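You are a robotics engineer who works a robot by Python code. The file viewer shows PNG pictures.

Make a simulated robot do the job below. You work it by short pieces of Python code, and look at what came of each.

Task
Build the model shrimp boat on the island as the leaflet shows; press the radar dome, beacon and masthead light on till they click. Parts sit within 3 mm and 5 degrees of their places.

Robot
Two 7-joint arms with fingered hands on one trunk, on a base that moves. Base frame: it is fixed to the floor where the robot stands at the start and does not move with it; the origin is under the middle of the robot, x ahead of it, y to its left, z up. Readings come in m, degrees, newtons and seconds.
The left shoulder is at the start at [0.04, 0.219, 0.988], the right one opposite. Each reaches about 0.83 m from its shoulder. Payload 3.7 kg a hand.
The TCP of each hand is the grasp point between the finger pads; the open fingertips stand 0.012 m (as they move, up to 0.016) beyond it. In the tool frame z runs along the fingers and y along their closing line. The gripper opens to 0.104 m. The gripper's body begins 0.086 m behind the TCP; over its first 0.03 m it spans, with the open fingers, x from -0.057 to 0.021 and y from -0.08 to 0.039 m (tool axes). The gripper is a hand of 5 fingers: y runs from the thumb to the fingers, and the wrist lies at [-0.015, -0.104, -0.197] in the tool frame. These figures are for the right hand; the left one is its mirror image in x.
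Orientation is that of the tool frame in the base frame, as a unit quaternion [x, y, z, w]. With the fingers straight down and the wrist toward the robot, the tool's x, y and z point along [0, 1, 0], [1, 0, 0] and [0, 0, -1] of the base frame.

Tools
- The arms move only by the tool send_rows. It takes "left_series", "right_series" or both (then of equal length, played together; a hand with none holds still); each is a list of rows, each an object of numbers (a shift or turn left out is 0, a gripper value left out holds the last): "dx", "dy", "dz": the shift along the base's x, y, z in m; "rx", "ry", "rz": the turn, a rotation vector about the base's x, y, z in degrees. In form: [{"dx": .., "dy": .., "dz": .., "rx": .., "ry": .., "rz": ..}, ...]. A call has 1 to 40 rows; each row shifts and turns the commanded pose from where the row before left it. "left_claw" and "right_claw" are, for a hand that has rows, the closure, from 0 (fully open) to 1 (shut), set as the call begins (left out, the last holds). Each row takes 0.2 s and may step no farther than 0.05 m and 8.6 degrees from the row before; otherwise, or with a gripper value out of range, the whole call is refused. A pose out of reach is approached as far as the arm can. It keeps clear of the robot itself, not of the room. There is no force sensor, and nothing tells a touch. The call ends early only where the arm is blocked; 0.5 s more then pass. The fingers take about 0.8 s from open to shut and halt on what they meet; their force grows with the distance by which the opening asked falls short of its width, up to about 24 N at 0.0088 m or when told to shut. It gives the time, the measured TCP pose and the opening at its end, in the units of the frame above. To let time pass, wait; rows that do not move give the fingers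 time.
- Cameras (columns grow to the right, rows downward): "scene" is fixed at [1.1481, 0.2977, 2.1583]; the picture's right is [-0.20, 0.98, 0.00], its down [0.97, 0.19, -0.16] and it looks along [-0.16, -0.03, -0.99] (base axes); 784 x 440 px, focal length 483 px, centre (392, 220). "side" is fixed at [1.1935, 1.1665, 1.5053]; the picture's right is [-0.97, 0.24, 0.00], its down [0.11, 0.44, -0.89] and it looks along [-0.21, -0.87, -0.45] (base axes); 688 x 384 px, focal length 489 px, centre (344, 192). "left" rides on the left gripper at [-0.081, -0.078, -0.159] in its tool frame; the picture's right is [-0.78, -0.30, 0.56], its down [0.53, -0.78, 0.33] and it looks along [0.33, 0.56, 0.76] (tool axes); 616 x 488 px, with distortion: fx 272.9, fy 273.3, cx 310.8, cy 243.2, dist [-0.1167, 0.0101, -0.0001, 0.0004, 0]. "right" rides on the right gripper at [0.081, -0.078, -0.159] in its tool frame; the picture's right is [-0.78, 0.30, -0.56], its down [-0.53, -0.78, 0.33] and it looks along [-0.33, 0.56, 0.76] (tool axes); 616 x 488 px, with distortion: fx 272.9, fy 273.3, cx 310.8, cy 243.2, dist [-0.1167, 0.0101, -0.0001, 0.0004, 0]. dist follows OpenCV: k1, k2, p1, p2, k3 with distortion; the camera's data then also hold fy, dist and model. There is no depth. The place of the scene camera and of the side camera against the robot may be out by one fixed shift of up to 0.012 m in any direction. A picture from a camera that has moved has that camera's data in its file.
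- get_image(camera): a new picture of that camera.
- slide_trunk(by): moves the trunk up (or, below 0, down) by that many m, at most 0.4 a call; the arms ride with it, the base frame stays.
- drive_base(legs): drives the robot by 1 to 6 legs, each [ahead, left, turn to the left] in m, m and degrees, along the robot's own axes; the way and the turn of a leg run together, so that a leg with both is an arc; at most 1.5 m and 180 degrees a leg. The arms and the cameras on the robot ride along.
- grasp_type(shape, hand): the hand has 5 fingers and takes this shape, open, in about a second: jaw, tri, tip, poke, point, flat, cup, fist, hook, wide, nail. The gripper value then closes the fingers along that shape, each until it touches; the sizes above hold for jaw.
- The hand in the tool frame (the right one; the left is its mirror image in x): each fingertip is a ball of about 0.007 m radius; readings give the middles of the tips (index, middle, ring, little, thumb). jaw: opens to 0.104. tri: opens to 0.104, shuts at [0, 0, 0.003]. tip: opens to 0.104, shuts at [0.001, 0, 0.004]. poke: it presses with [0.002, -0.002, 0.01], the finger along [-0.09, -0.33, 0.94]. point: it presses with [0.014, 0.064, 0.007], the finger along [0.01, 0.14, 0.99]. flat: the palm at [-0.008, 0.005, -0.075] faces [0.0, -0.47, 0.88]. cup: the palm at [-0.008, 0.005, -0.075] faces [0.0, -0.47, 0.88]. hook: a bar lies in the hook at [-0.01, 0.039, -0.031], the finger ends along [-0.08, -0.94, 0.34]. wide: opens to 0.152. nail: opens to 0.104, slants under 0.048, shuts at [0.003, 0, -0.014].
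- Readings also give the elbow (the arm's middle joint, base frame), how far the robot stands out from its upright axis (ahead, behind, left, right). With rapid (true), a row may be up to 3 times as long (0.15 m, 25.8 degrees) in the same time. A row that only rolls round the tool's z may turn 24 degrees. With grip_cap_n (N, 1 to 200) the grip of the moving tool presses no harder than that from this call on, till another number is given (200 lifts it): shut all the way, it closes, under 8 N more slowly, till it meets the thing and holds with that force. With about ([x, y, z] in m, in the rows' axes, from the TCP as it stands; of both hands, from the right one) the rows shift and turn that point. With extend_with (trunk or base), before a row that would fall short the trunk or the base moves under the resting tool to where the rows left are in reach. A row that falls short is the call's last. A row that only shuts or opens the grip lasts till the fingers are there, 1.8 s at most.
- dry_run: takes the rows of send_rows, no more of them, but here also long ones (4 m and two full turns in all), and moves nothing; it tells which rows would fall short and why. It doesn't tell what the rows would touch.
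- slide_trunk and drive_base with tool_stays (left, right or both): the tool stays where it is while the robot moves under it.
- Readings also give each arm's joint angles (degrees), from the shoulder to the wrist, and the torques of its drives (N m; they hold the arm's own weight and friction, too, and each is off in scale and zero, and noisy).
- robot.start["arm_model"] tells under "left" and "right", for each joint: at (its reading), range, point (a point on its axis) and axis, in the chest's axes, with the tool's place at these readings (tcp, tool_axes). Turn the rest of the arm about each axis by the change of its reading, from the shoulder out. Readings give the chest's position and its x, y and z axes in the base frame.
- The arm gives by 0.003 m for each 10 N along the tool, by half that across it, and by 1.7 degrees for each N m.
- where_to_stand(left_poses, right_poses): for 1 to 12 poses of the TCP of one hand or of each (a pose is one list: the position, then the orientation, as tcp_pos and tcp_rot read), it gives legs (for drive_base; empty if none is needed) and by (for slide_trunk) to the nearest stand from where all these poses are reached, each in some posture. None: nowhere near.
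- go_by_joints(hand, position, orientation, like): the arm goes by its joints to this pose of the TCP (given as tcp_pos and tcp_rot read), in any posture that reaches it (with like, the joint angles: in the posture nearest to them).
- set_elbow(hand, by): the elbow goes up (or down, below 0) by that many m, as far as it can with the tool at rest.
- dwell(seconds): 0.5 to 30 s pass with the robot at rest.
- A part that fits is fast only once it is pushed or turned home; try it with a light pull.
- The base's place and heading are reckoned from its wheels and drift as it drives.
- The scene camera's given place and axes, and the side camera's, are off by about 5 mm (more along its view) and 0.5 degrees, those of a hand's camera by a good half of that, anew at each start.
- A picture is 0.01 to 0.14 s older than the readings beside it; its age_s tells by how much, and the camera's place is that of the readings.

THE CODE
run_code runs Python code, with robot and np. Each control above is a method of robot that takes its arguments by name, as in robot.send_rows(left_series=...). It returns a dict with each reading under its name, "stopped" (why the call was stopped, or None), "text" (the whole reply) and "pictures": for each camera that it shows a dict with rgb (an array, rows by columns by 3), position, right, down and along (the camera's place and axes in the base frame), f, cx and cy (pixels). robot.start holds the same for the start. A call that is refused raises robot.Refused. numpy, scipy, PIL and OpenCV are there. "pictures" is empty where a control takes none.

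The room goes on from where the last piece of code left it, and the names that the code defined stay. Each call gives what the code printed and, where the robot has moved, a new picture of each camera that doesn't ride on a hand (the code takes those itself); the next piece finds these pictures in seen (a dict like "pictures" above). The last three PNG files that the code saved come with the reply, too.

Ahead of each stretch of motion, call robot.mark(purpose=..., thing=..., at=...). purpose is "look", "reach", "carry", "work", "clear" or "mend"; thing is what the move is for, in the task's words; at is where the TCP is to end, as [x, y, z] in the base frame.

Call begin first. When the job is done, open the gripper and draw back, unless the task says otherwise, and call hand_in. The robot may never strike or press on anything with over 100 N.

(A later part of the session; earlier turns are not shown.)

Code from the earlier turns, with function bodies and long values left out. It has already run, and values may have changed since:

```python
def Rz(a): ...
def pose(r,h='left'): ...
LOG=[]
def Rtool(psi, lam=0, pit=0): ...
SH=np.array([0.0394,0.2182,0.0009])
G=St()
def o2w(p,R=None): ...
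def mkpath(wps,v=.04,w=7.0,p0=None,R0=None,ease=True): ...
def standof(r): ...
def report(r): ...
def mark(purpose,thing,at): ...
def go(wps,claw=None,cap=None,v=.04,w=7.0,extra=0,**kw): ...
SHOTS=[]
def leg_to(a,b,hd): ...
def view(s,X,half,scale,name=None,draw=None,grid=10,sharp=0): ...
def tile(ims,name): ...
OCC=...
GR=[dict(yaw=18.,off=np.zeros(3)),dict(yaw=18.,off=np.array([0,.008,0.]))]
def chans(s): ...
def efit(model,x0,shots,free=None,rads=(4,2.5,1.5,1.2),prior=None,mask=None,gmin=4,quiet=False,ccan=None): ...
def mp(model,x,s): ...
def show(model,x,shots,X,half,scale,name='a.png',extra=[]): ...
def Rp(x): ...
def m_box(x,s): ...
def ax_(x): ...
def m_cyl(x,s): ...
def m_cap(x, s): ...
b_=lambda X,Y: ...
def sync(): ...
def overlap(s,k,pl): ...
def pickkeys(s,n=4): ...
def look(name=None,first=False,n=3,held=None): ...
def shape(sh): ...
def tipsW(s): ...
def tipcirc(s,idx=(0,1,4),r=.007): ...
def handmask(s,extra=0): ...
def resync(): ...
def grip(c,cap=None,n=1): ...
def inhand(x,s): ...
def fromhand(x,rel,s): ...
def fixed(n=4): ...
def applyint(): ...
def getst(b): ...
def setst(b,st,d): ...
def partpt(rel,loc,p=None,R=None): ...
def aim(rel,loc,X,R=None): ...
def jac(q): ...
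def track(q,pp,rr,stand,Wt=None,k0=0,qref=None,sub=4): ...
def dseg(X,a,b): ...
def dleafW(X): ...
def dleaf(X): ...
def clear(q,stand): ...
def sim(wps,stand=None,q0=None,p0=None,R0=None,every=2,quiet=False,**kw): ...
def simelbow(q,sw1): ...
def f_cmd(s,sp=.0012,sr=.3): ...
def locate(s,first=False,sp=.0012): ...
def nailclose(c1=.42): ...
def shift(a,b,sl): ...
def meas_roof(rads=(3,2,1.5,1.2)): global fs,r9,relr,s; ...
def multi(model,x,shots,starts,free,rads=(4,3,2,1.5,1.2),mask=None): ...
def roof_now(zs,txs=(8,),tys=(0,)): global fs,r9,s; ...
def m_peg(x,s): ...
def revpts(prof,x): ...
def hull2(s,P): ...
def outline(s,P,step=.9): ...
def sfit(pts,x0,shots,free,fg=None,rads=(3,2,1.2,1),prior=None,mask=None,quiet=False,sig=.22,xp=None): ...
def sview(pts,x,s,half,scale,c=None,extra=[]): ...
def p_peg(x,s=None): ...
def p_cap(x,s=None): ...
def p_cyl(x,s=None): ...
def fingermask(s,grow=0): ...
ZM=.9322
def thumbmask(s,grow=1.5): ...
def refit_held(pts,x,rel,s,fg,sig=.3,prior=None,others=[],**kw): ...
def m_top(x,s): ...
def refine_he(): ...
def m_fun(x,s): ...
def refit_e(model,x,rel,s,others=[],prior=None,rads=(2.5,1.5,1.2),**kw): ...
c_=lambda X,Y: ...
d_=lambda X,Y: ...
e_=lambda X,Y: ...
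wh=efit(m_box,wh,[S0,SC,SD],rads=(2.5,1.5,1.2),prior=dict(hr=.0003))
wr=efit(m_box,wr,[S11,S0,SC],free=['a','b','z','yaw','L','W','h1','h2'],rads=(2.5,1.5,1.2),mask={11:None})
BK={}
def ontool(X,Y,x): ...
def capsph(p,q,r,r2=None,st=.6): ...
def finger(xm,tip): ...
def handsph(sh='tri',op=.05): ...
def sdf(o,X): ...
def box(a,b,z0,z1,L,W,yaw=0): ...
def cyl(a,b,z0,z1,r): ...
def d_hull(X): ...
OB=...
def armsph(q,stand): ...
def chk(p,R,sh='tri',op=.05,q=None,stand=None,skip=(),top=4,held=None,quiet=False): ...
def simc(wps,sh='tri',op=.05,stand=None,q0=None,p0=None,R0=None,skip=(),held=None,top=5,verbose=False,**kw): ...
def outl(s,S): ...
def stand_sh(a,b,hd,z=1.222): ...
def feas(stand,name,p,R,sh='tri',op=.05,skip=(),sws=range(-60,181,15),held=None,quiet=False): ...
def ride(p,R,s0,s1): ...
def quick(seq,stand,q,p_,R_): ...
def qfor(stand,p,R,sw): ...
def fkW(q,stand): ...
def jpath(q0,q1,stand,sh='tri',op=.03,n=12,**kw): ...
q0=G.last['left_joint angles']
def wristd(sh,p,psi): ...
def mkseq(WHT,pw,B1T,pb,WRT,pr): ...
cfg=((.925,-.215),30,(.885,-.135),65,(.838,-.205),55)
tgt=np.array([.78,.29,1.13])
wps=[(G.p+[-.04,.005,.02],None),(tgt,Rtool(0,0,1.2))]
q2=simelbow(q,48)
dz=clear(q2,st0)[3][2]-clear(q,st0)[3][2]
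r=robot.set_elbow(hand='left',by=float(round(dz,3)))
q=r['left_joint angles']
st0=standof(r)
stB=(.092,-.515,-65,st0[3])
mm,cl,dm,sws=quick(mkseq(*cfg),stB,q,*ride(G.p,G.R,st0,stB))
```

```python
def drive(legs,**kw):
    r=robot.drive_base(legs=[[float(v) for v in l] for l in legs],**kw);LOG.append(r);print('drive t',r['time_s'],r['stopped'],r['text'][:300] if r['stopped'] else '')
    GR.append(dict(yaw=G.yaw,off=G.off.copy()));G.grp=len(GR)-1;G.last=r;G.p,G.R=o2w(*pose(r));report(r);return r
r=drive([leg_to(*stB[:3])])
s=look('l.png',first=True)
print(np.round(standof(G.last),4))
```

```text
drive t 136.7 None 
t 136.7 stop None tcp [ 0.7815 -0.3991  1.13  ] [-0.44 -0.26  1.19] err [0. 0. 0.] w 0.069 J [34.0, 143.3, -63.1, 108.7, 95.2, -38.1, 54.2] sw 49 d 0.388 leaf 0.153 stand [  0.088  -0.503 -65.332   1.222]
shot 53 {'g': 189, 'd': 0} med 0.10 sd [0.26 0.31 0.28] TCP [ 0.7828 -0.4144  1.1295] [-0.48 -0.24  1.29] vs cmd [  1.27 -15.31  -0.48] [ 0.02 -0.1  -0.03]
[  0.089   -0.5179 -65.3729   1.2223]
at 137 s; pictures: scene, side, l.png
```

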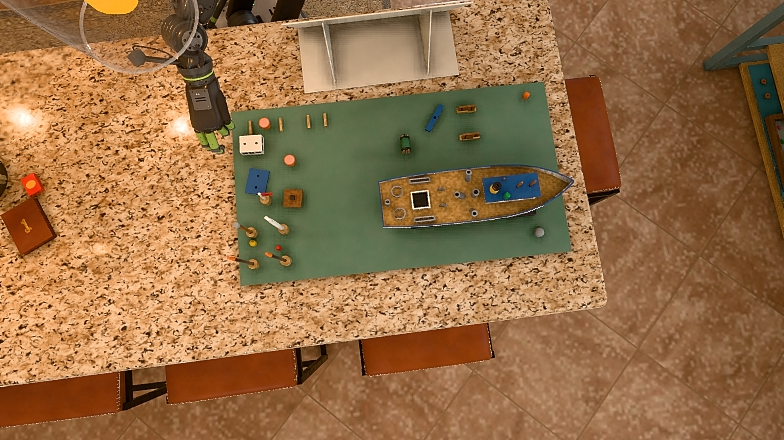

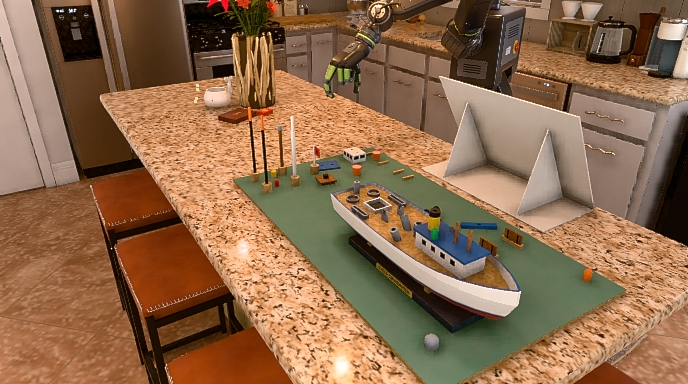

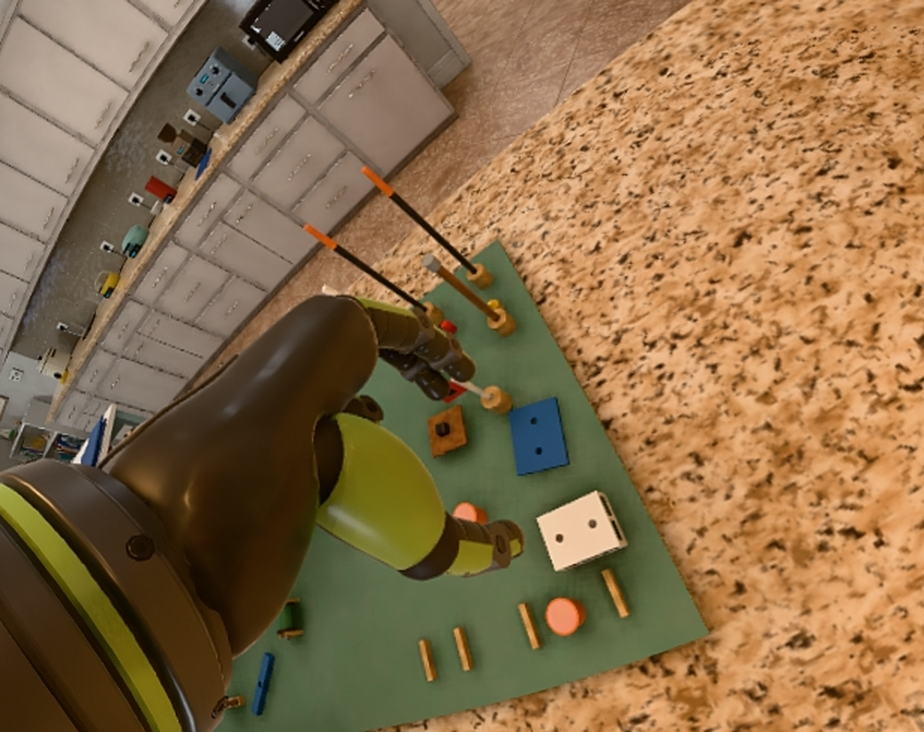

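```python
F=fixed(8);s=SHOTS[-1];s['em']=handmask(s)
wh2=efit(m_box,wh,[s]+F,free=['a','b','z','yaw','L','W','h1','h2'],rads=(3,2,1.2))
wr2=efit(m_box,wr,[s]+F,free=['a','b','z','yaw','L','W','h1','h2'],rads=(3,2,1.2))
b1=sfit(p_cyl,BK['b1'],[s]+F,['a','b','r','r2','H'],fg=(230,110,60),sig=.3)
tile([view(s,[.74,-.37,.94],(60,60),7,draw=[mp(m_box,wh2,s),outline(s,p_cyl(b1))[0]]),view(s,[.88,-.35,.94],(60,60),7,draw=[mp(m_box,wr2,s)])],'a.png')
```

```text
fit n [127, 127, 126] med 0.16 a=759.7(0.1) b=-388.4(0.1) z=957.2(0.2) yaw=87.90°(0.21) L=56.8(0.2) W=44.6(0.1) h1=15.1(0.2) h2=-14.9(0.2)
fit n [88, 88, 84] med 0.12 a=856.5(0.1) b=-384.1(0.1) z=937.0(0.2) yaw=-15.04°(0.29) L=65.6(0.2) W=51.3(0.2) h1=14.8(0.2) h2=-15.1(0.2)
sfit n [83, 38, 27] med 0.11 a=706.6(0.1) b=-350.3(0.2) r=10.8(0.2) r2=13.3(0.1) H=23.3(0.6)
crop 53 u=X/7+321.5 v=Y/7+314.5 (840, 840)
crop 53 u=X/7+270.5 v=Y/7+226.5 (840, 840)
at 137 s; pictures: a.png
```

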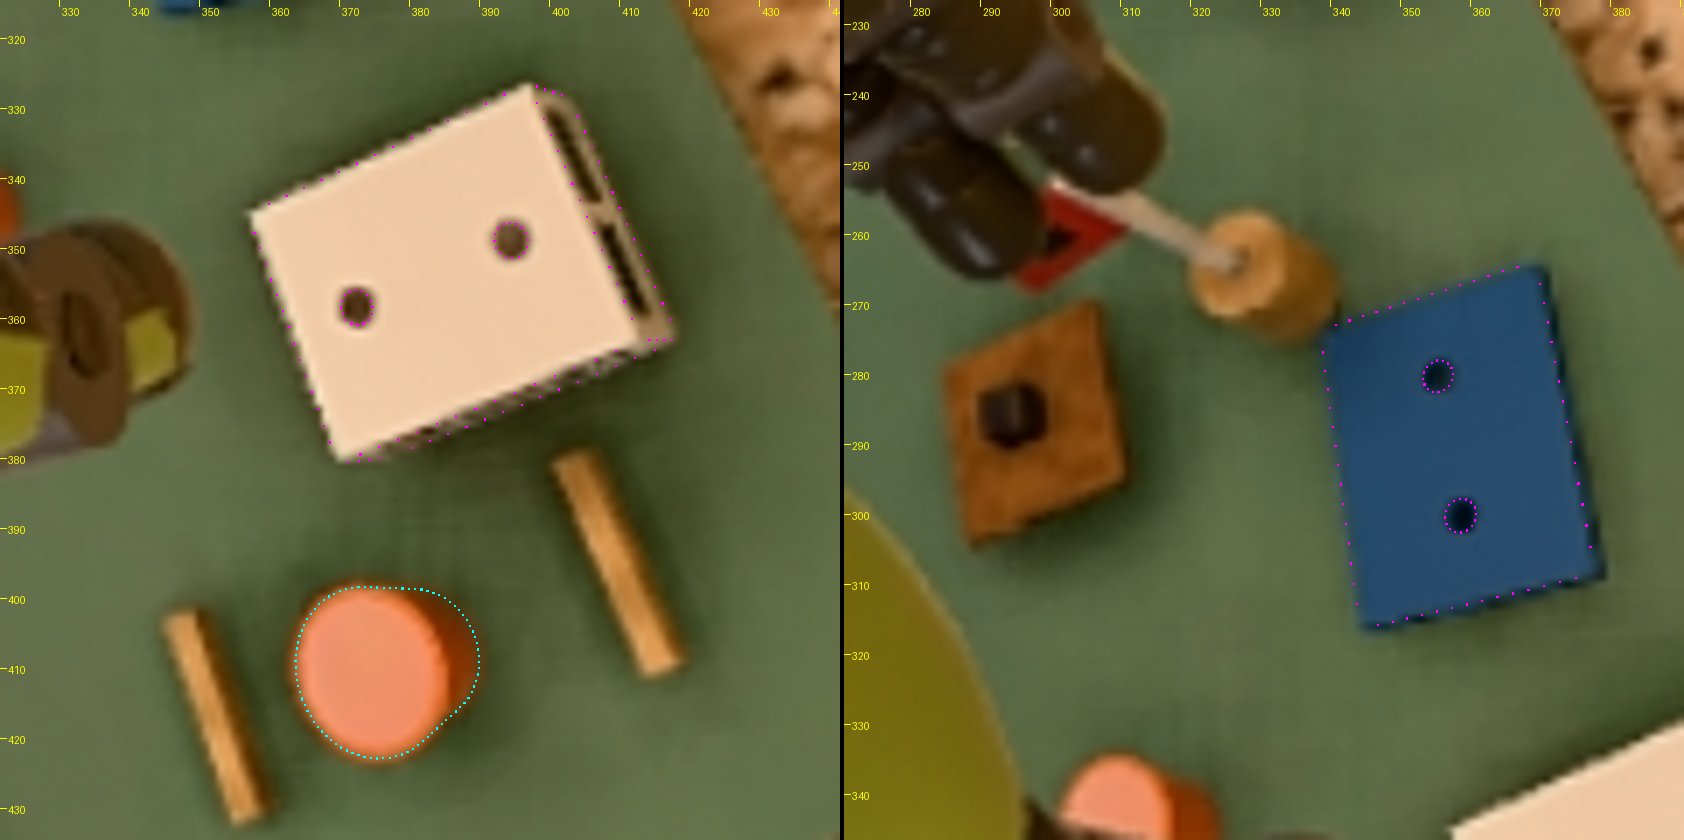

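```python
wh.update(wh2);wr.update(wr2);BK['b1'].update(b1)
Rg=Rtool(-2.1,0,1.3);pg=np.array([wh['a']-.0005,wh['b'],ZM+.0222])
wps=[(pg+[.003,-.003,.07],Rg),(pg+[0,0,.028],None)]
simc(wps+[(pg,None)],op=.06,skip=('mat','island'))
mark('reach','wheelhouse',pg)
r=go(wps,claw=.41)
s=look('l.png')
print(np.round(pg-G.p,4))
```

```text
rows 6 margin [100.   4.  53.  29.  72.  80.  84.] dmax 0.382 end q [ 50. 129. -94. 114.  46. -31.  88.] sw 48 | stick0/thumb@5 3.9 wh/index@5 7.1 b1/thumb@5 18.5 wr/index@5 18.9 leaf/fore@5 30.0
t 138.7 stop None tcp [ 0.7614 -0.3876  0.9812] [-2.14  0.33  1.19] err [ 2.2  0.8 -1.2] w 0.0611 J [51.0, 132.3, -89.5, 115.2, 54.4, -33.2, 79.0] sw 52 d 0.361 leaf 0.044 stand [  0.089  -0.518 -65.373   1.221]
shot 54 {'g': 404, 'd': 0} med 0.05 sd [0.05 0.05 0.07] TCP [ 0.7594 -0.3889  0.9819] [-2.1   0.27  1.21] vs cmd [ 0.28 -0.47 -0.47] [0.27 0.08 0.  ]
[-0.0003  0.0005 -0.0275]
at 139 s; pictures: scene, side, l.png
```

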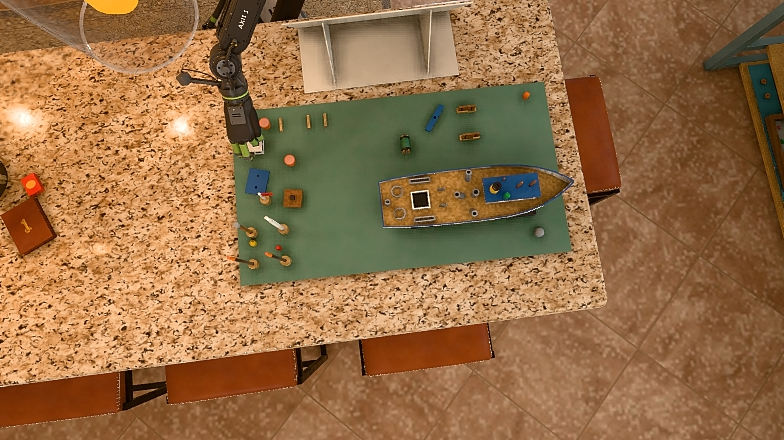

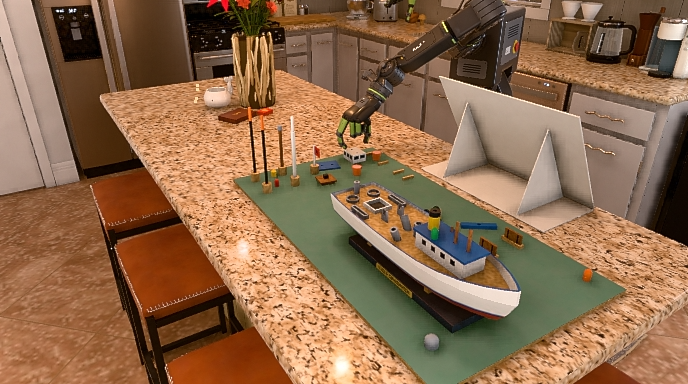

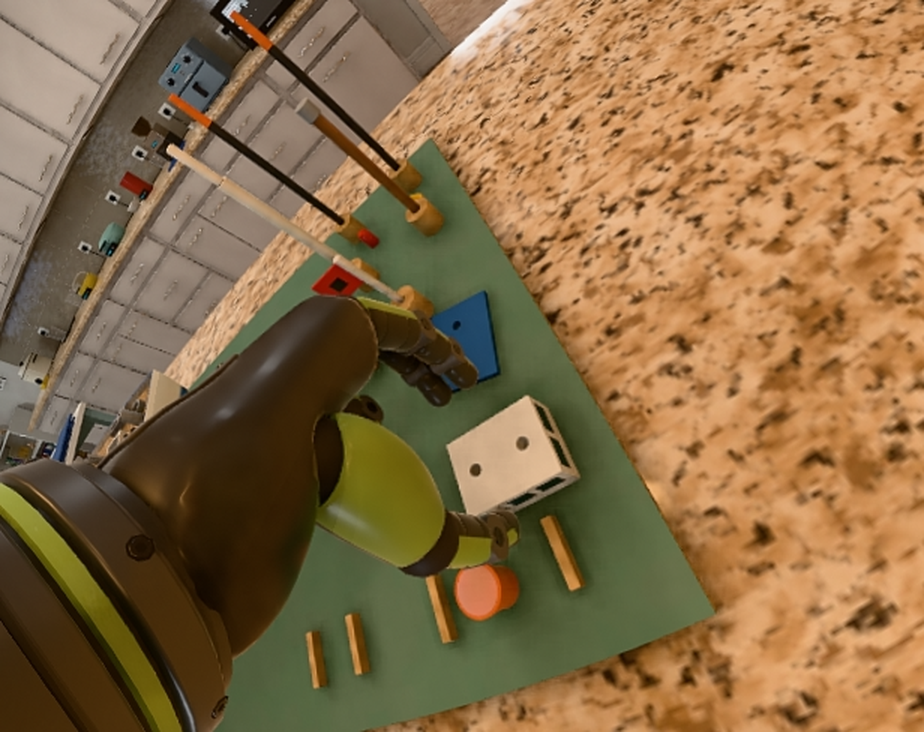

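```python
s=SHOTS[-1];s['em']=handmask(s)
stk=efit(m_box,dict(a=.7078,b=-.390,z=ZM+.008,yaw=0.,L=.04,W=.006,H=.008),[s,SHOTS[-2]]+F,free=['a','b','z','yaw','L','W','H'],rads=(3,2,1.2))
wh2=efit(m_box,wh,[s,SHOTS[-2]],free=['a','b','z','yaw','L','W','H','h1','h2','hr'],rads=(2,1.2))
tile([view(s,[.73,-.38,.94],(70,70),6,draw=[mp(m_box,stk,s),mp(m_box,wh2,s)])],'a.png')
```

```text
fit n [84, 69, 74, 70] med 0.16 a=706.6(0.1) b=-391.0(0.1) z=938.8(0.2) yaw=-0.56°(0.24) L=39.8(0.1) W=5.7(0.1) H=0.1(0.2)
fit n [108, 127] med 0.16 a=759.6(0.1) b=-388.7(0.1) z=957.9(0.3) yaw=87.68°(0.15) L=56.3(0.2) W=44.3(0.2) H=24.2(0.5) h1=15.2(0.2) h2=-14.8(0.2) hr=3.3(0.1)
crop 54 u=X/6+277.5 v=Y/6+275.5 (840, 840)
at 139 s; pictures: a.png
```

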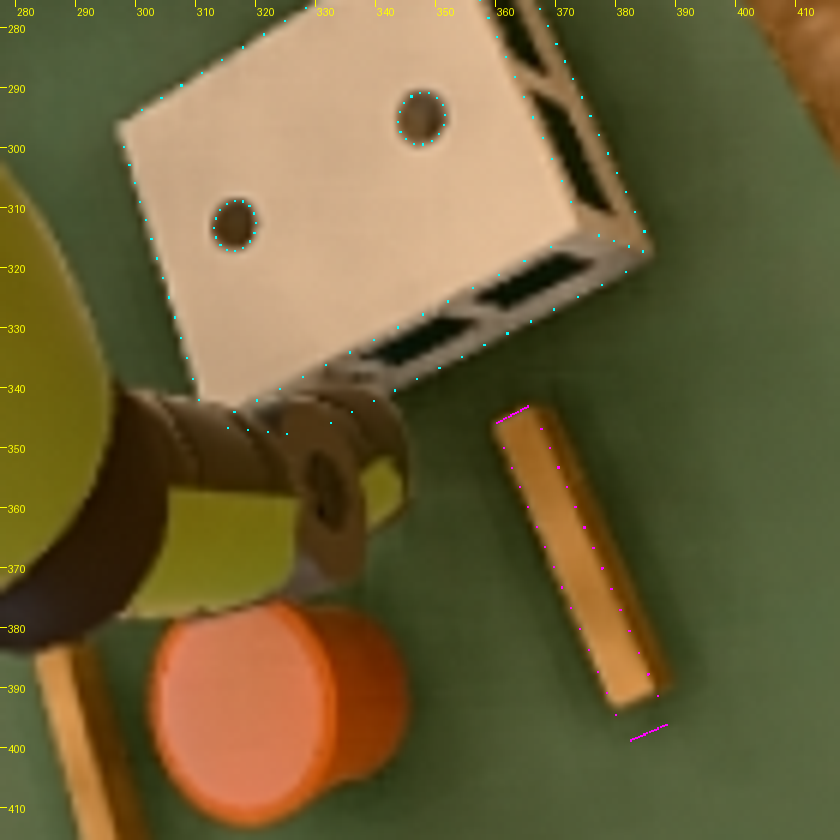

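```python
wh.update({k:wh2[k] for k in('a','b','yaw','hr','h1','h2')});wh.update(z=.9575,H=.025,L=.0566,W=.0445)
pg=np.array([wh['a']-.0005,wh['b'],ZM+.0222])
r=go([(pg,Rtool(-2.3,0,1.3))],v=.015)
r=grip(1,4,n=5)
s=look('l.png')
s['em']=handmask(s)
x=efit(m_box,dict(wh,tx=0,ty=0),[s],free=['a','b','yaw','tx','ty'],rads=(3,2,1.2),prior=dict(tx=.03,ty=.03))
view(s,G.p,(70,70),6,'a.png',draw=[mp(m_box,x,s),tipcirc(s)])
```

```text
t 139.7 stop None tcp [ 0.7598 -0.3898  0.9547] [-2.09  0.17  1.17] err [ 0.7 -1.1  0.3] w 0.0611 J [54.6, 129.4, -94.6, 114.3, 47.5, -33.6, 83.6] sw 52 d 0.365 leaf 0.029 stand [  0.088  -0.519 -65.322   1.221]
t 141.5 stop None tcp [ 0.76   -0.3896  0.9548] [-2.09  0.33  1.19] err [ 0.9 -0.9  0.4] w 0.0392 J [54.6, 129.4, -94.6, 114.3, 47.5, -33.6, 83.6] sw 52 d 0.365 leaf 0.029 stand [  0.088  -0.519 -65.322   1.221]
tips [[-0.0087, 0.0261, 0.0041], [0.0089, 0.0261, 0.0045], [0.0243, -0.0062, -0.0615], [0.0366, -0.0076, -0.0658], [-0.0002, -0.0297, 0.0024]]
shot 55 {'g': 573, 'd': 0} med 0.05 sd [0.03 0.03 0.04] TCP [ 0.7591 -0.3896  0.9552] [-2.07  0.29  1.24] vs cmd [-0.02 -0.84  0.75] [0.29 0.05 0.23]
fit n [81] med 0.20 a=757.6(0.1) b=-388.8(0.1) yaw=89.37°(0.21) tx=2.26°(0.29) ty=0.67°(0.39)
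crop 55 u=X/6+243.5 v=Y/6+227.5 (840, 840)
at 142 s; pictures: scene, side, l.png, a.png
```

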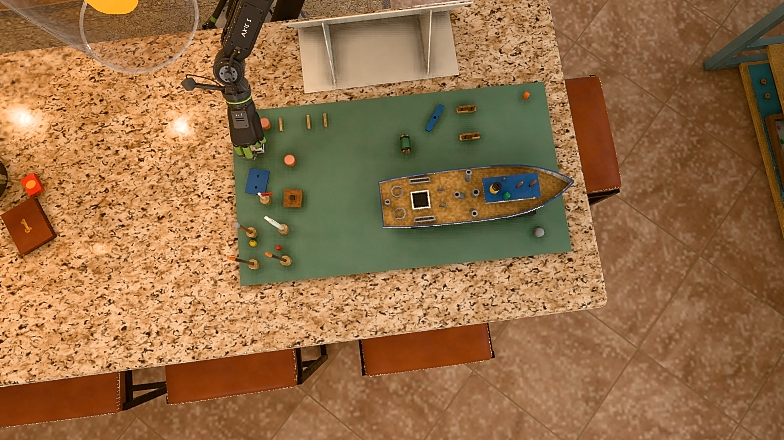

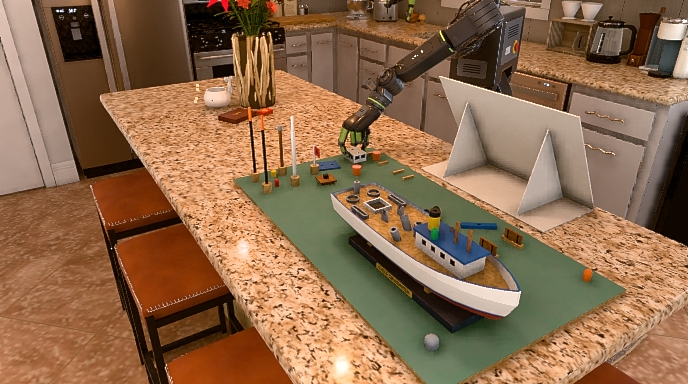

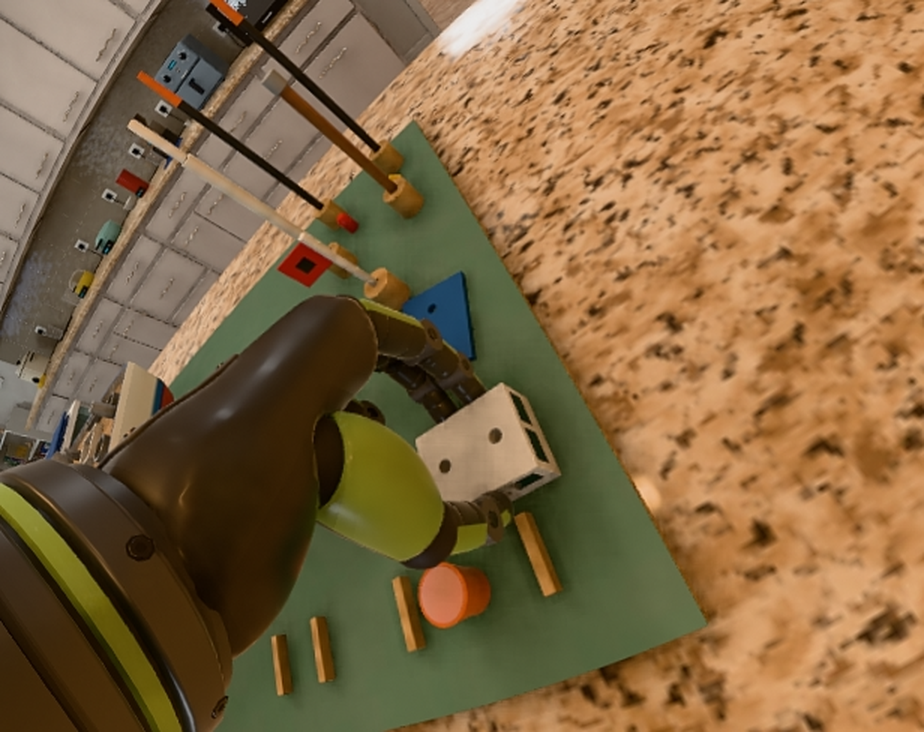

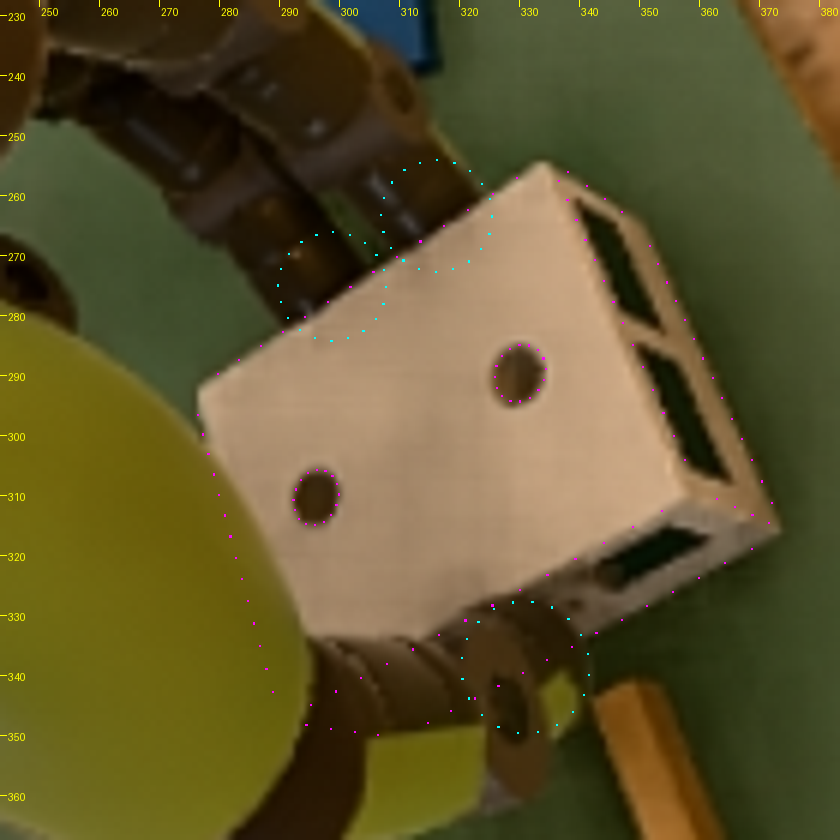

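```python
x=efit(m_box,dict(x,z=.9575),[s],free=['a','b','z','yaw','tx','ty'],rads=(2,1.2),prior=dict(tx=.03,ty=.03,z=.001))
relW=inhand(x,s);print(relW[0])
OB.pop('wh')
def boxsph(L,W,H,rel,r=.004):
    g=np.array([[u,v,w] for u in np.linspace(-L/2+r,L/2-r,6) for v in np.linspace(-W/2+r,W/2-r,5) for w in(-min(r,H/2),-H+r)]);return np.c_[rel[0]+g@rel[1].T,np.full(len(g),r)]
heldW=boxsph(.057,.045,.025,relW)
Rp_=Rtool(30,0,1.3);pp_=np.array([.925,-.215,.9552])
wps=[(G.p+[.001,.001,.03],None),([.785,-.365,1.02],Rtool(3,0,1.3)),([.86,-.28,1.02],Rtool(18,0,1.3)),(pp_+[-.006,-.004,.04],Rp_),(pp_+[0,0,.016],None)]
simc(wps+[(pp_,None)],op=.04,held=heldW,skip=('mat','island'),verbose=True,top=7)
```

```text
fit n [81] med 0.17 a=757.7(0.2) b=-388.8(0.2) z=957.3(0.3) yaw=89.37°(0.20) tx=2.29°(0.28) ty=0.70°(0.37)
[ 0.0008 -0.0014 -0.0022]
0 [ 0.759 -0.389  0.974] [ 52. 131. -91. 114.  53. -33.  80.] 52
1 [ 0.769 -0.38   1.007] [ 47. 134. -85. 113.  63. -33.  75.] 51
2 [ 0.791 -0.359  1.02 ] [ 45. 134. -84. 107.  70. -33.  70.] 50
3 [ 0.814 -0.333  1.02 ] [ 45. 132. -84. 100.  74. -33.  68.] 49
4 [ 0.839 -0.304  1.02 ] [ 44. 129. -85.  92.  80. -33.  64.] 48
5 [ 0.863 -0.277  1.02 ] [ 45. 126. -86.  83.  85. -35.  60.] 48
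6 [ 0.89  -0.247  1.014] [ 47. 121. -88.  72.  90. -36.  56.] 49
7 [ 0.914 -0.223  1.001] [ 48. 115. -90.  60.  94. -38.  52.] 48
8 [ 0.925 -0.215  0.973] [ 51. 110. -96.  53.  97. -36.  51.] 46
9 [ 0.925 -0.215  0.955] [ 52. 108. -99.  52.  98. -33.  52.] 43
rows 10 margin [110.  13.  48.  30.  66.  77.  92.] dmax 0.565 end q [ 52. 108. -99.  52.  98. -33.  52.] sw 43 | stick0/held@0 10.3 b1/held@0 18.1 leaf/fore@9 18.7 hatch/held@8 22.6 wr/index@0 32.7 cloth/index@4 33.6 b2/held@4 41.8
at 142 s; pictures: none, as the robot has not moved
```

```python
def now(sh='tri',held=None,skip=('mat','island'),top=5):
    return chk(G.p,G.R,sh,G.last['left_gripper_width'],G.last['left_joint angles'],standof(G.last),skip=skip,held=held,top=top)[:0]
mark('carry','wheelhouse',pp_)
r=go(wps)
hb=np.array([[u,v,w] for u in(-.03,.03) for v in(-.024,.024) for w in(0,-.026)])@relW[1].T+relW[0]
s=look('l.png',held=hb);now(held=heldW)
s['em']=handmask(s)
x2=efit(m_box,fromhand(x,relW,s),[s],free=['a','b','z','yaw','tx','ty'],rads=(3,2,1.2),prior=dict(tx=.05,ty=.05,z=.001))
view(s,G.p,(70,70),6,'a.png',draw=[mp(m_box,x2,s),tipcirc(s)])
```

```text
t 144.5 stop None tcp [ 0.9233 -0.2152  0.9718] [29.77 -0.4   1.51] err [-1.7 -0.2  0.6] w 0.0406 J [50.0, 111.1, -95.7, 56.1, 95.6, -34.4, 53.2] sw 45 d 0.557 leaf 0.032 stand [  0.088  -0.519 -65.325   1.222]
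shot 56 {'g': 169, 'd': 0} med 0.08 sd [0.4  0.16 0.41] TCP [ 0.9232 -0.2146  0.9715] [29.77 -0.46  1.71] vs cmd [-1.84  0.41  0.35] [-0.19 -0.59 -0.24]
hatch/held 24.0 leaf/fore 26.0 mast/cam 72.9 cloth/held 82.4 b2/thumb 83.5
fit n [77] med 0.16 a=921.2(0.1) b=-214.1(0.2) z=973.6(0.4) yaw=121.13°(0.17) tx=-1.97°(0.30) ty=-0.82°(0.35)
crop 56 u=X/6+243.5 v=Y/6+227.5 (840, 840)
at 145 s; pictures: scene, side, l.png, a.png
```

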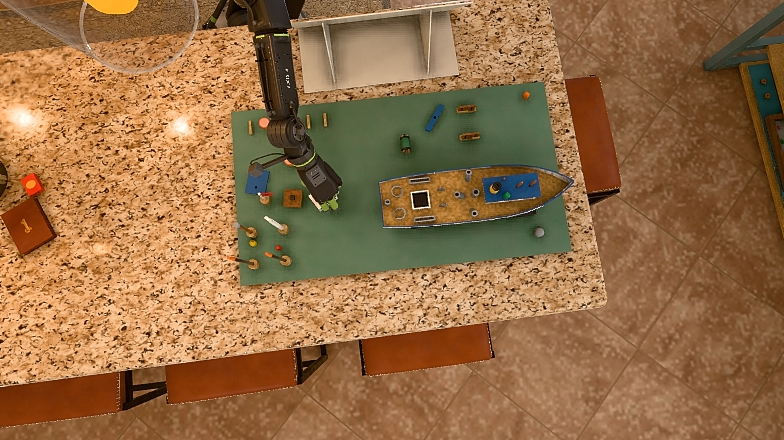

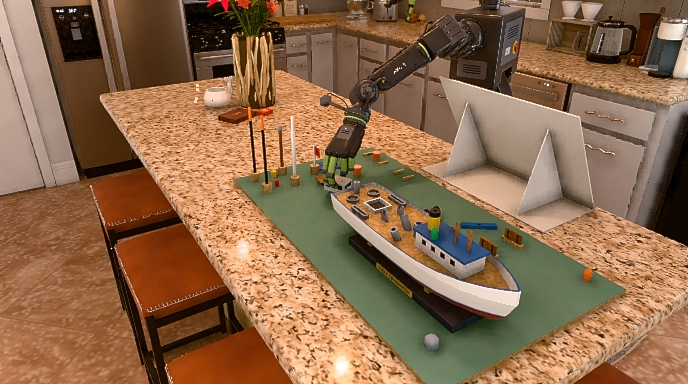

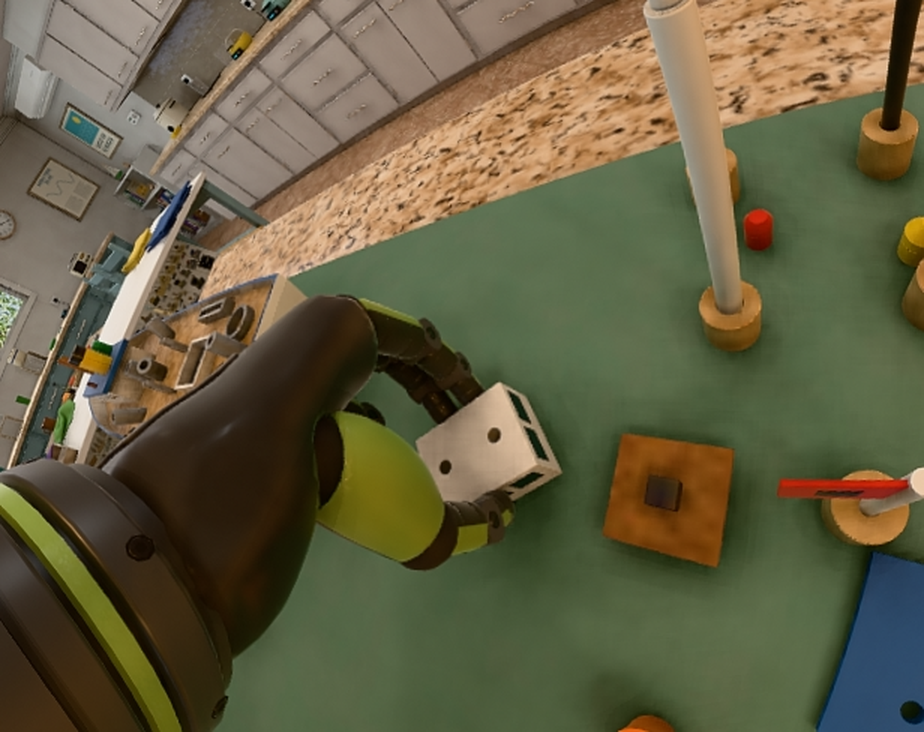

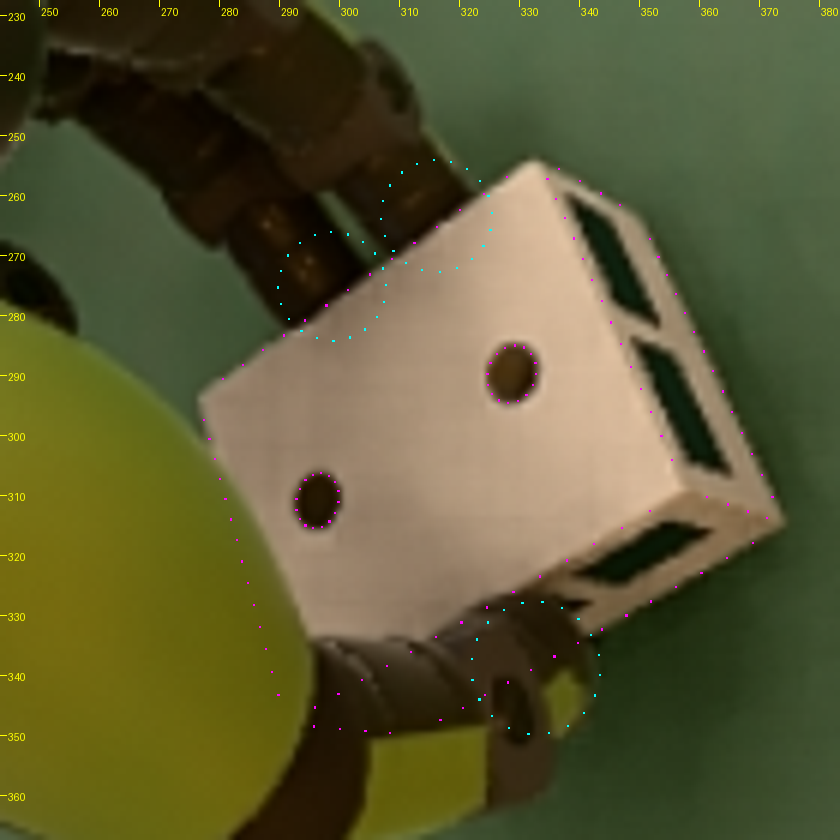

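```python
r=go([(G.p+[.001,0,-.0165],None)],v=.008)
mark('clear','wheelhouse',G.p+[0,0,.04])
r=grip(.41,200,n=2)
OB['wh']=box(.9225,-.214,ZM,.9575,.057,.045,121)
b=BK['b1'];Rg=Rtool(45,0,1.3);pg=np.array([b['a'],b['b'],ZM+.019])-Rg[:,1]*.0005
wps=[(G.p+[-.002,-.001,.035],None),([.88,-.25,1.02],Rtool(34,0,1.3)),([.78,-.32,1.02],Rtool(42,0,1.3)),(pg+[.003,.002,.045],Rg),(pg+[0,0,.028],None)]
q,p_,R_=simc(wps,op=.061,skip=('mat','island'),top=5)
simc([(pg,None)],op=.04,q0=q,p0=p_,R0=R_,skip=('mat','island'))
```

```text
t 145.6 stop None tcp [ 0.925  -0.2155  0.9543] [29.77 -0.54  1.44] err [ 0.9 -0.9 -0.7] w 0.0407 J [51.0, 109.1, -98.9, 54.3, 96.7, -32.4, 53.4] sw 43 d 0.561 leaf 0.027 stand [  0.088  -0.519 -65.325   1.222]
t 147.3 stop None tcp [ 0.9248 -0.2154  0.9543] [29.77 -0.4   1.51] err [ 0.7 -0.8 -0.7] w 0.0605 J [50.9, 109.1, -98.9, 54.4, 96.7, -32.4, 53.5] sw 43 d 0.561 leaf 0.027 stand [  0.088  -0.519 -65.325   1.222]
tips [[-0.009, 0.0369, 0.0032], [0.0089, 0.0382, 0.0038], [0.0245, -0.0061, -0.0551], [0.0368, -0.0077, -0.062], [0.0006, -0.0387, 0.0031]]
rows 9 margin [101.  13.  52.  20.  68.  54.  43.] dmax 0.560 end q [ 35. 131. -81. 124.  59. -61. 129.] sw 43 | wh/thumb@0 7.3 b1/thumb@8 24.4 leaf/fore@0 25.7 hatch/thumb@0 29.3 stick1/middle@8 29.9
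rows 1 margin [101.  20.  63.  21. 110.  55.  39.] dmax 0.329 end q [ 35. 127. -84. 123.  54. -60. 133.] sw 41 | stick1/middle@0 6.4 b1/middle@0 7.0 stick0/thumb@0 12.2 b2/index@0 58.8 stick2/middle@0 71.7
at 147 s; pictures: scene, side
```

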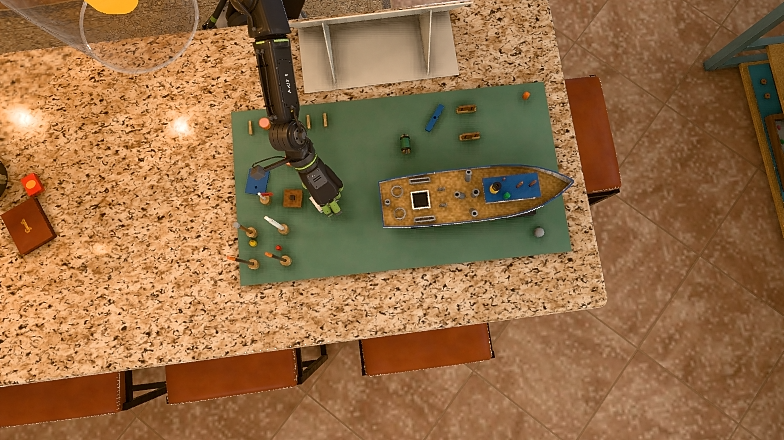

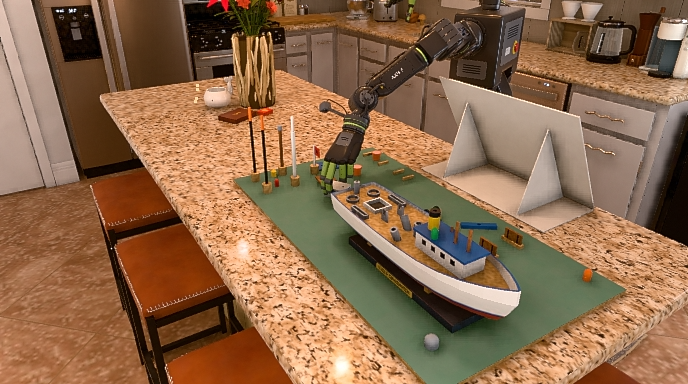

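```python
s=look(held=hb);s['em']=handmask(s)
wh.update(efit(m_box,dict(wh,a=x2['a']+.002,b=x2['b'],yaw=x2['yaw']),[s],free=['a','b','yaw','z'],rads=(3,2,1.2),prior=dict(z=.001)))
OB['wh']=box(wh['a'],wh['b'],ZM,.9575,.057,.045,np.degrees(wh['yaw']))
OCC['wh']=np.array([[u,v,w] for u in(-.03,.03) for v in(-.024,.024) for w in(0,-.026)])@Rp(wh).T+[wh['a'],wh['b'],wh['z']]
wps[0]=(G.p+[-.001,-.0005,.035],None)
mark('reach','basket',pg)
r=go(wps)
s=look('l.png');s['em']=handmask(s)
b1=sfit(p_cyl,BK['b1'],[s,SHOTS[54],SHOTS[53]],['a','b','r','r2','H'],fg=(230,110,60),sig=.3)
sview(p_cyl,b1,s,60,6).save('a.png')
```

```text
shot 57 {'g': 170, 'd': 0} med 0.08 sd [0.39 0.16 0.38] TCP [ 0.9248 -0.215   0.955 ] [29.75 -0.54  1.71] vs cmd [ 0.66 -0.45 -0.08] [-0.07 -0.04 -0.02]
fit n [94] med 0.15 a=922.9(0.1) b=-214.4(0.2) yaw=121.03°(0.15) z=956.6(0.3)
t 149.8 stop None tcp [ 0.7058 -0.349   0.9784] [44.81  0.27  1.11] err [-0.5  1.6 -0.8] w 0.0605 J [34.8, 131.7, -80.3, 124.2, 59.4, -60.2, 128.8] sw 42 d 0.321 leaf 0.089 stand [  0.088  -0.519 -65.331   1.221]
shot 58 {'g': 509, 'd': 0} med 0.10 sd [0.05 0.05 0.03] TCP [ 0.7063 -0.3504  0.9785] [44.87  0.17  1.21] vs cmd [ 0.05  0.18 -0.7 ] [ 0.06  0.18 -0.13]
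sfit n [132, 136, 85] med 0.18 a=706.6(0.0) b=-349.9(0.2) r=10.8(0.1) r2=13.4(0.1) H=23.6(0.3)
crop 58 u=X/6+277.5 v=Y/6+245.5 (720, 720)
at 150 s; pictures: scene, side, l.png, a.png
```

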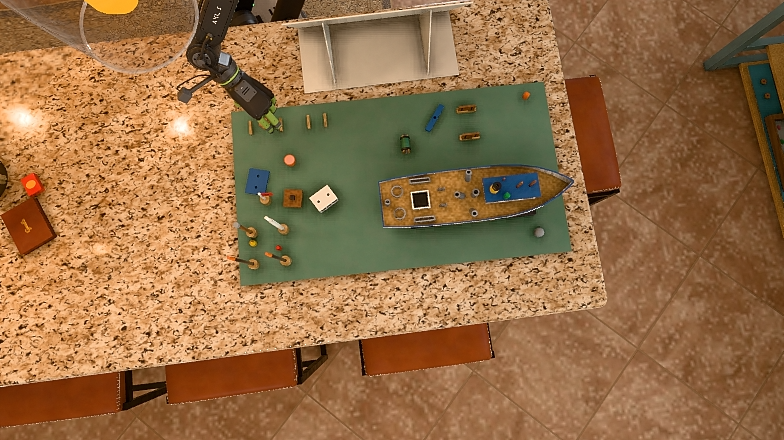

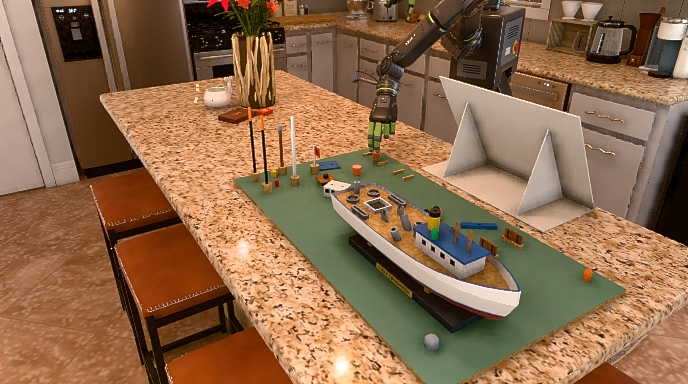

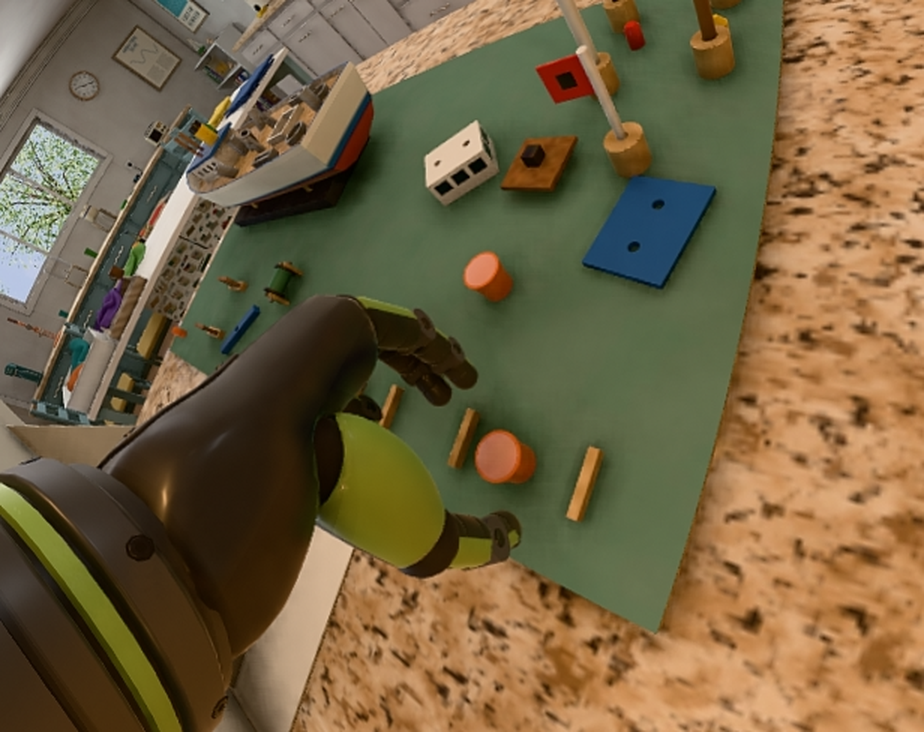

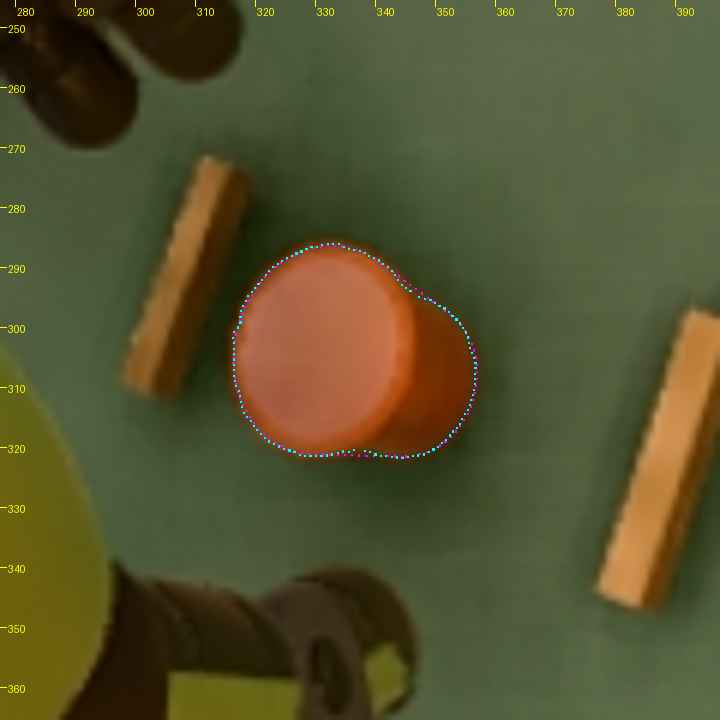

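```python
BK['b1'].update(b1);pg=np.array([b1['a'],b1['b'],ZM+.0182])-Rg[:,1]*.0005
r=go([(pg,Rg)],claw=.62,v=.012)
r=grip(1,3.5,n=5)
s=look('l.png');s['em']=thumbmask(s)
x=sfit(p_cyl,dict(b1,tx=0,ty=0),[s],['a','b','tx','ty'],fg=(230,110,60),sig=.3,prior=dict(tx=.05,ty=.05))
sview(p_cyl,x,s,60,6).save('a.png');relB=inhand(x,s);print(relB[0])
OB.pop('b1');heldB=capsph(relB[0]+relB[1]@[0,0,.012],relB[0]+relB[1]@[0,0,.014],.016)
Rp_=Rtool(62,0,1.3);pp_=np.array([.885,-.14,G.p[2]])
wps=[(G.p+[.001,.001,.03],None),([.735,-.325,1.02],Rtool(47,0,1.3)),([.82,-.225,1.02],Rtool(56,0,1.3)),(pp_+[-.006,-.006,.045],Rp_),(pp_+[0,0,.014],None)]
simc(wps+[(pp_,None)],op=.02,held=heldB,skip=('mat','island'),verbose=True,top=7)
```

```text
t 151.0 stop None tcp [ 0.7072 -0.3512  0.9504] [44.83  0.27  1.11] err [ 1. -1.  0.] w 0.0398 J [34.8, 127.4, -83.7, 123.0, 54.8, -59.7, 133.2] sw 41 d 0.327 leaf 0.077 stand [  0.088  -0.519 -65.315   1.221]
t 152.8 stop None tcp [ 0.7075 -0.3512  0.9505] [44.83  0.27  1.11] err [ 1.2 -0.9  0.1] w 0.0166 J [34.8, 127.4, -83.7, 123.0, 54.8, -59.7, 133.2] sw 41 d 0.327 leaf 0.077 stand [  0.088  -0.519 -65.315   1.221]
tips [[-0.0085, 0.0145, 0.004], [0.0097, 0.0144, 0.0036], [0.0252, -0.0071, -0.0607], [0.0361, -0.0064, -0.0674], [0.0005, -0.0189, 0.0026]]
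shot 59 {'g': 533, 'd': 0} med 0.07 sd [0.03 0.03 0.02] TCP [ 0.7067 -0.3509  0.9503] [44.85  0.19  1.15] vs cmd [ 0.45 -0.68 -0.06] [ 0.03  0.24 -0.15]
sfit n [104] med 0.13 a=705.6(0.2) b=-350.1(0.2) tx=-2.96°(1.12) ty=-2.31°(0.72)
crop 59 u=X/6+256.5 v=Y/6+240.5 (720, 720)
[ 0.0013 -0.0006  0.0181]
0 [ 0.707 -0.351  0.969] [ 35. 130. -81. 123.  58. -60. 130.] 42
1 [ 0.716 -0.342  1.004] [ 35. 134. -78. 122.  65. -60. 123.] 43
2 [ 0.739 -0.321  1.02 ] [ 35. 135. -78. 116.  69. -58. 117.] 43
3 [ 0.761 -0.296  1.02 ] [ 35. 134. -80. 109.  72. -56. 112.] 42
4 [ 0.786 -0.267  1.02 ] [ 35. 132. -82. 100.  76. -54. 107.] 41
5 [ 0.81  -0.237  1.02 ] [ 36. 129. -84.  91.  79. -53. 101.] 41
6 [ 0.833 -0.207  1.019] [ 38. 125. -86.  81.  83. -53.  95.] 41
7 [ 0.858 -0.174  1.012] [ 40. 120. -89.  68.  88. -52.  87.] 41
8 [ 0.876 -0.149  0.999] [ 44. 114. -93.  56.  92. -51.  81.] 41
9 [ 0.885 -0.14   0.969] [  47.  109. -100.   49.   96.  -48.   79.] 37
10 [ 0.885 -0.14   0.95 ] [  48.  107. -104.   48.   97.  -46.   80.] 34
rows 11 margin [101.  12.  43.  21.  67.  55.  42.] dmax 0.574 end q [  48.  107. -104.   48.   97.  -46.   80.] sw 34 | hull/middle@10 15.8 leaf/fore@10 17.3 stick1/middle@0 17.3 stick0/thumb@0 22.6 wh/thumb@10 33.0 b2/held@4 47.8 fs/index@9 62.4
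at 153 s; pictures: scene, side, l.png, a.png
```

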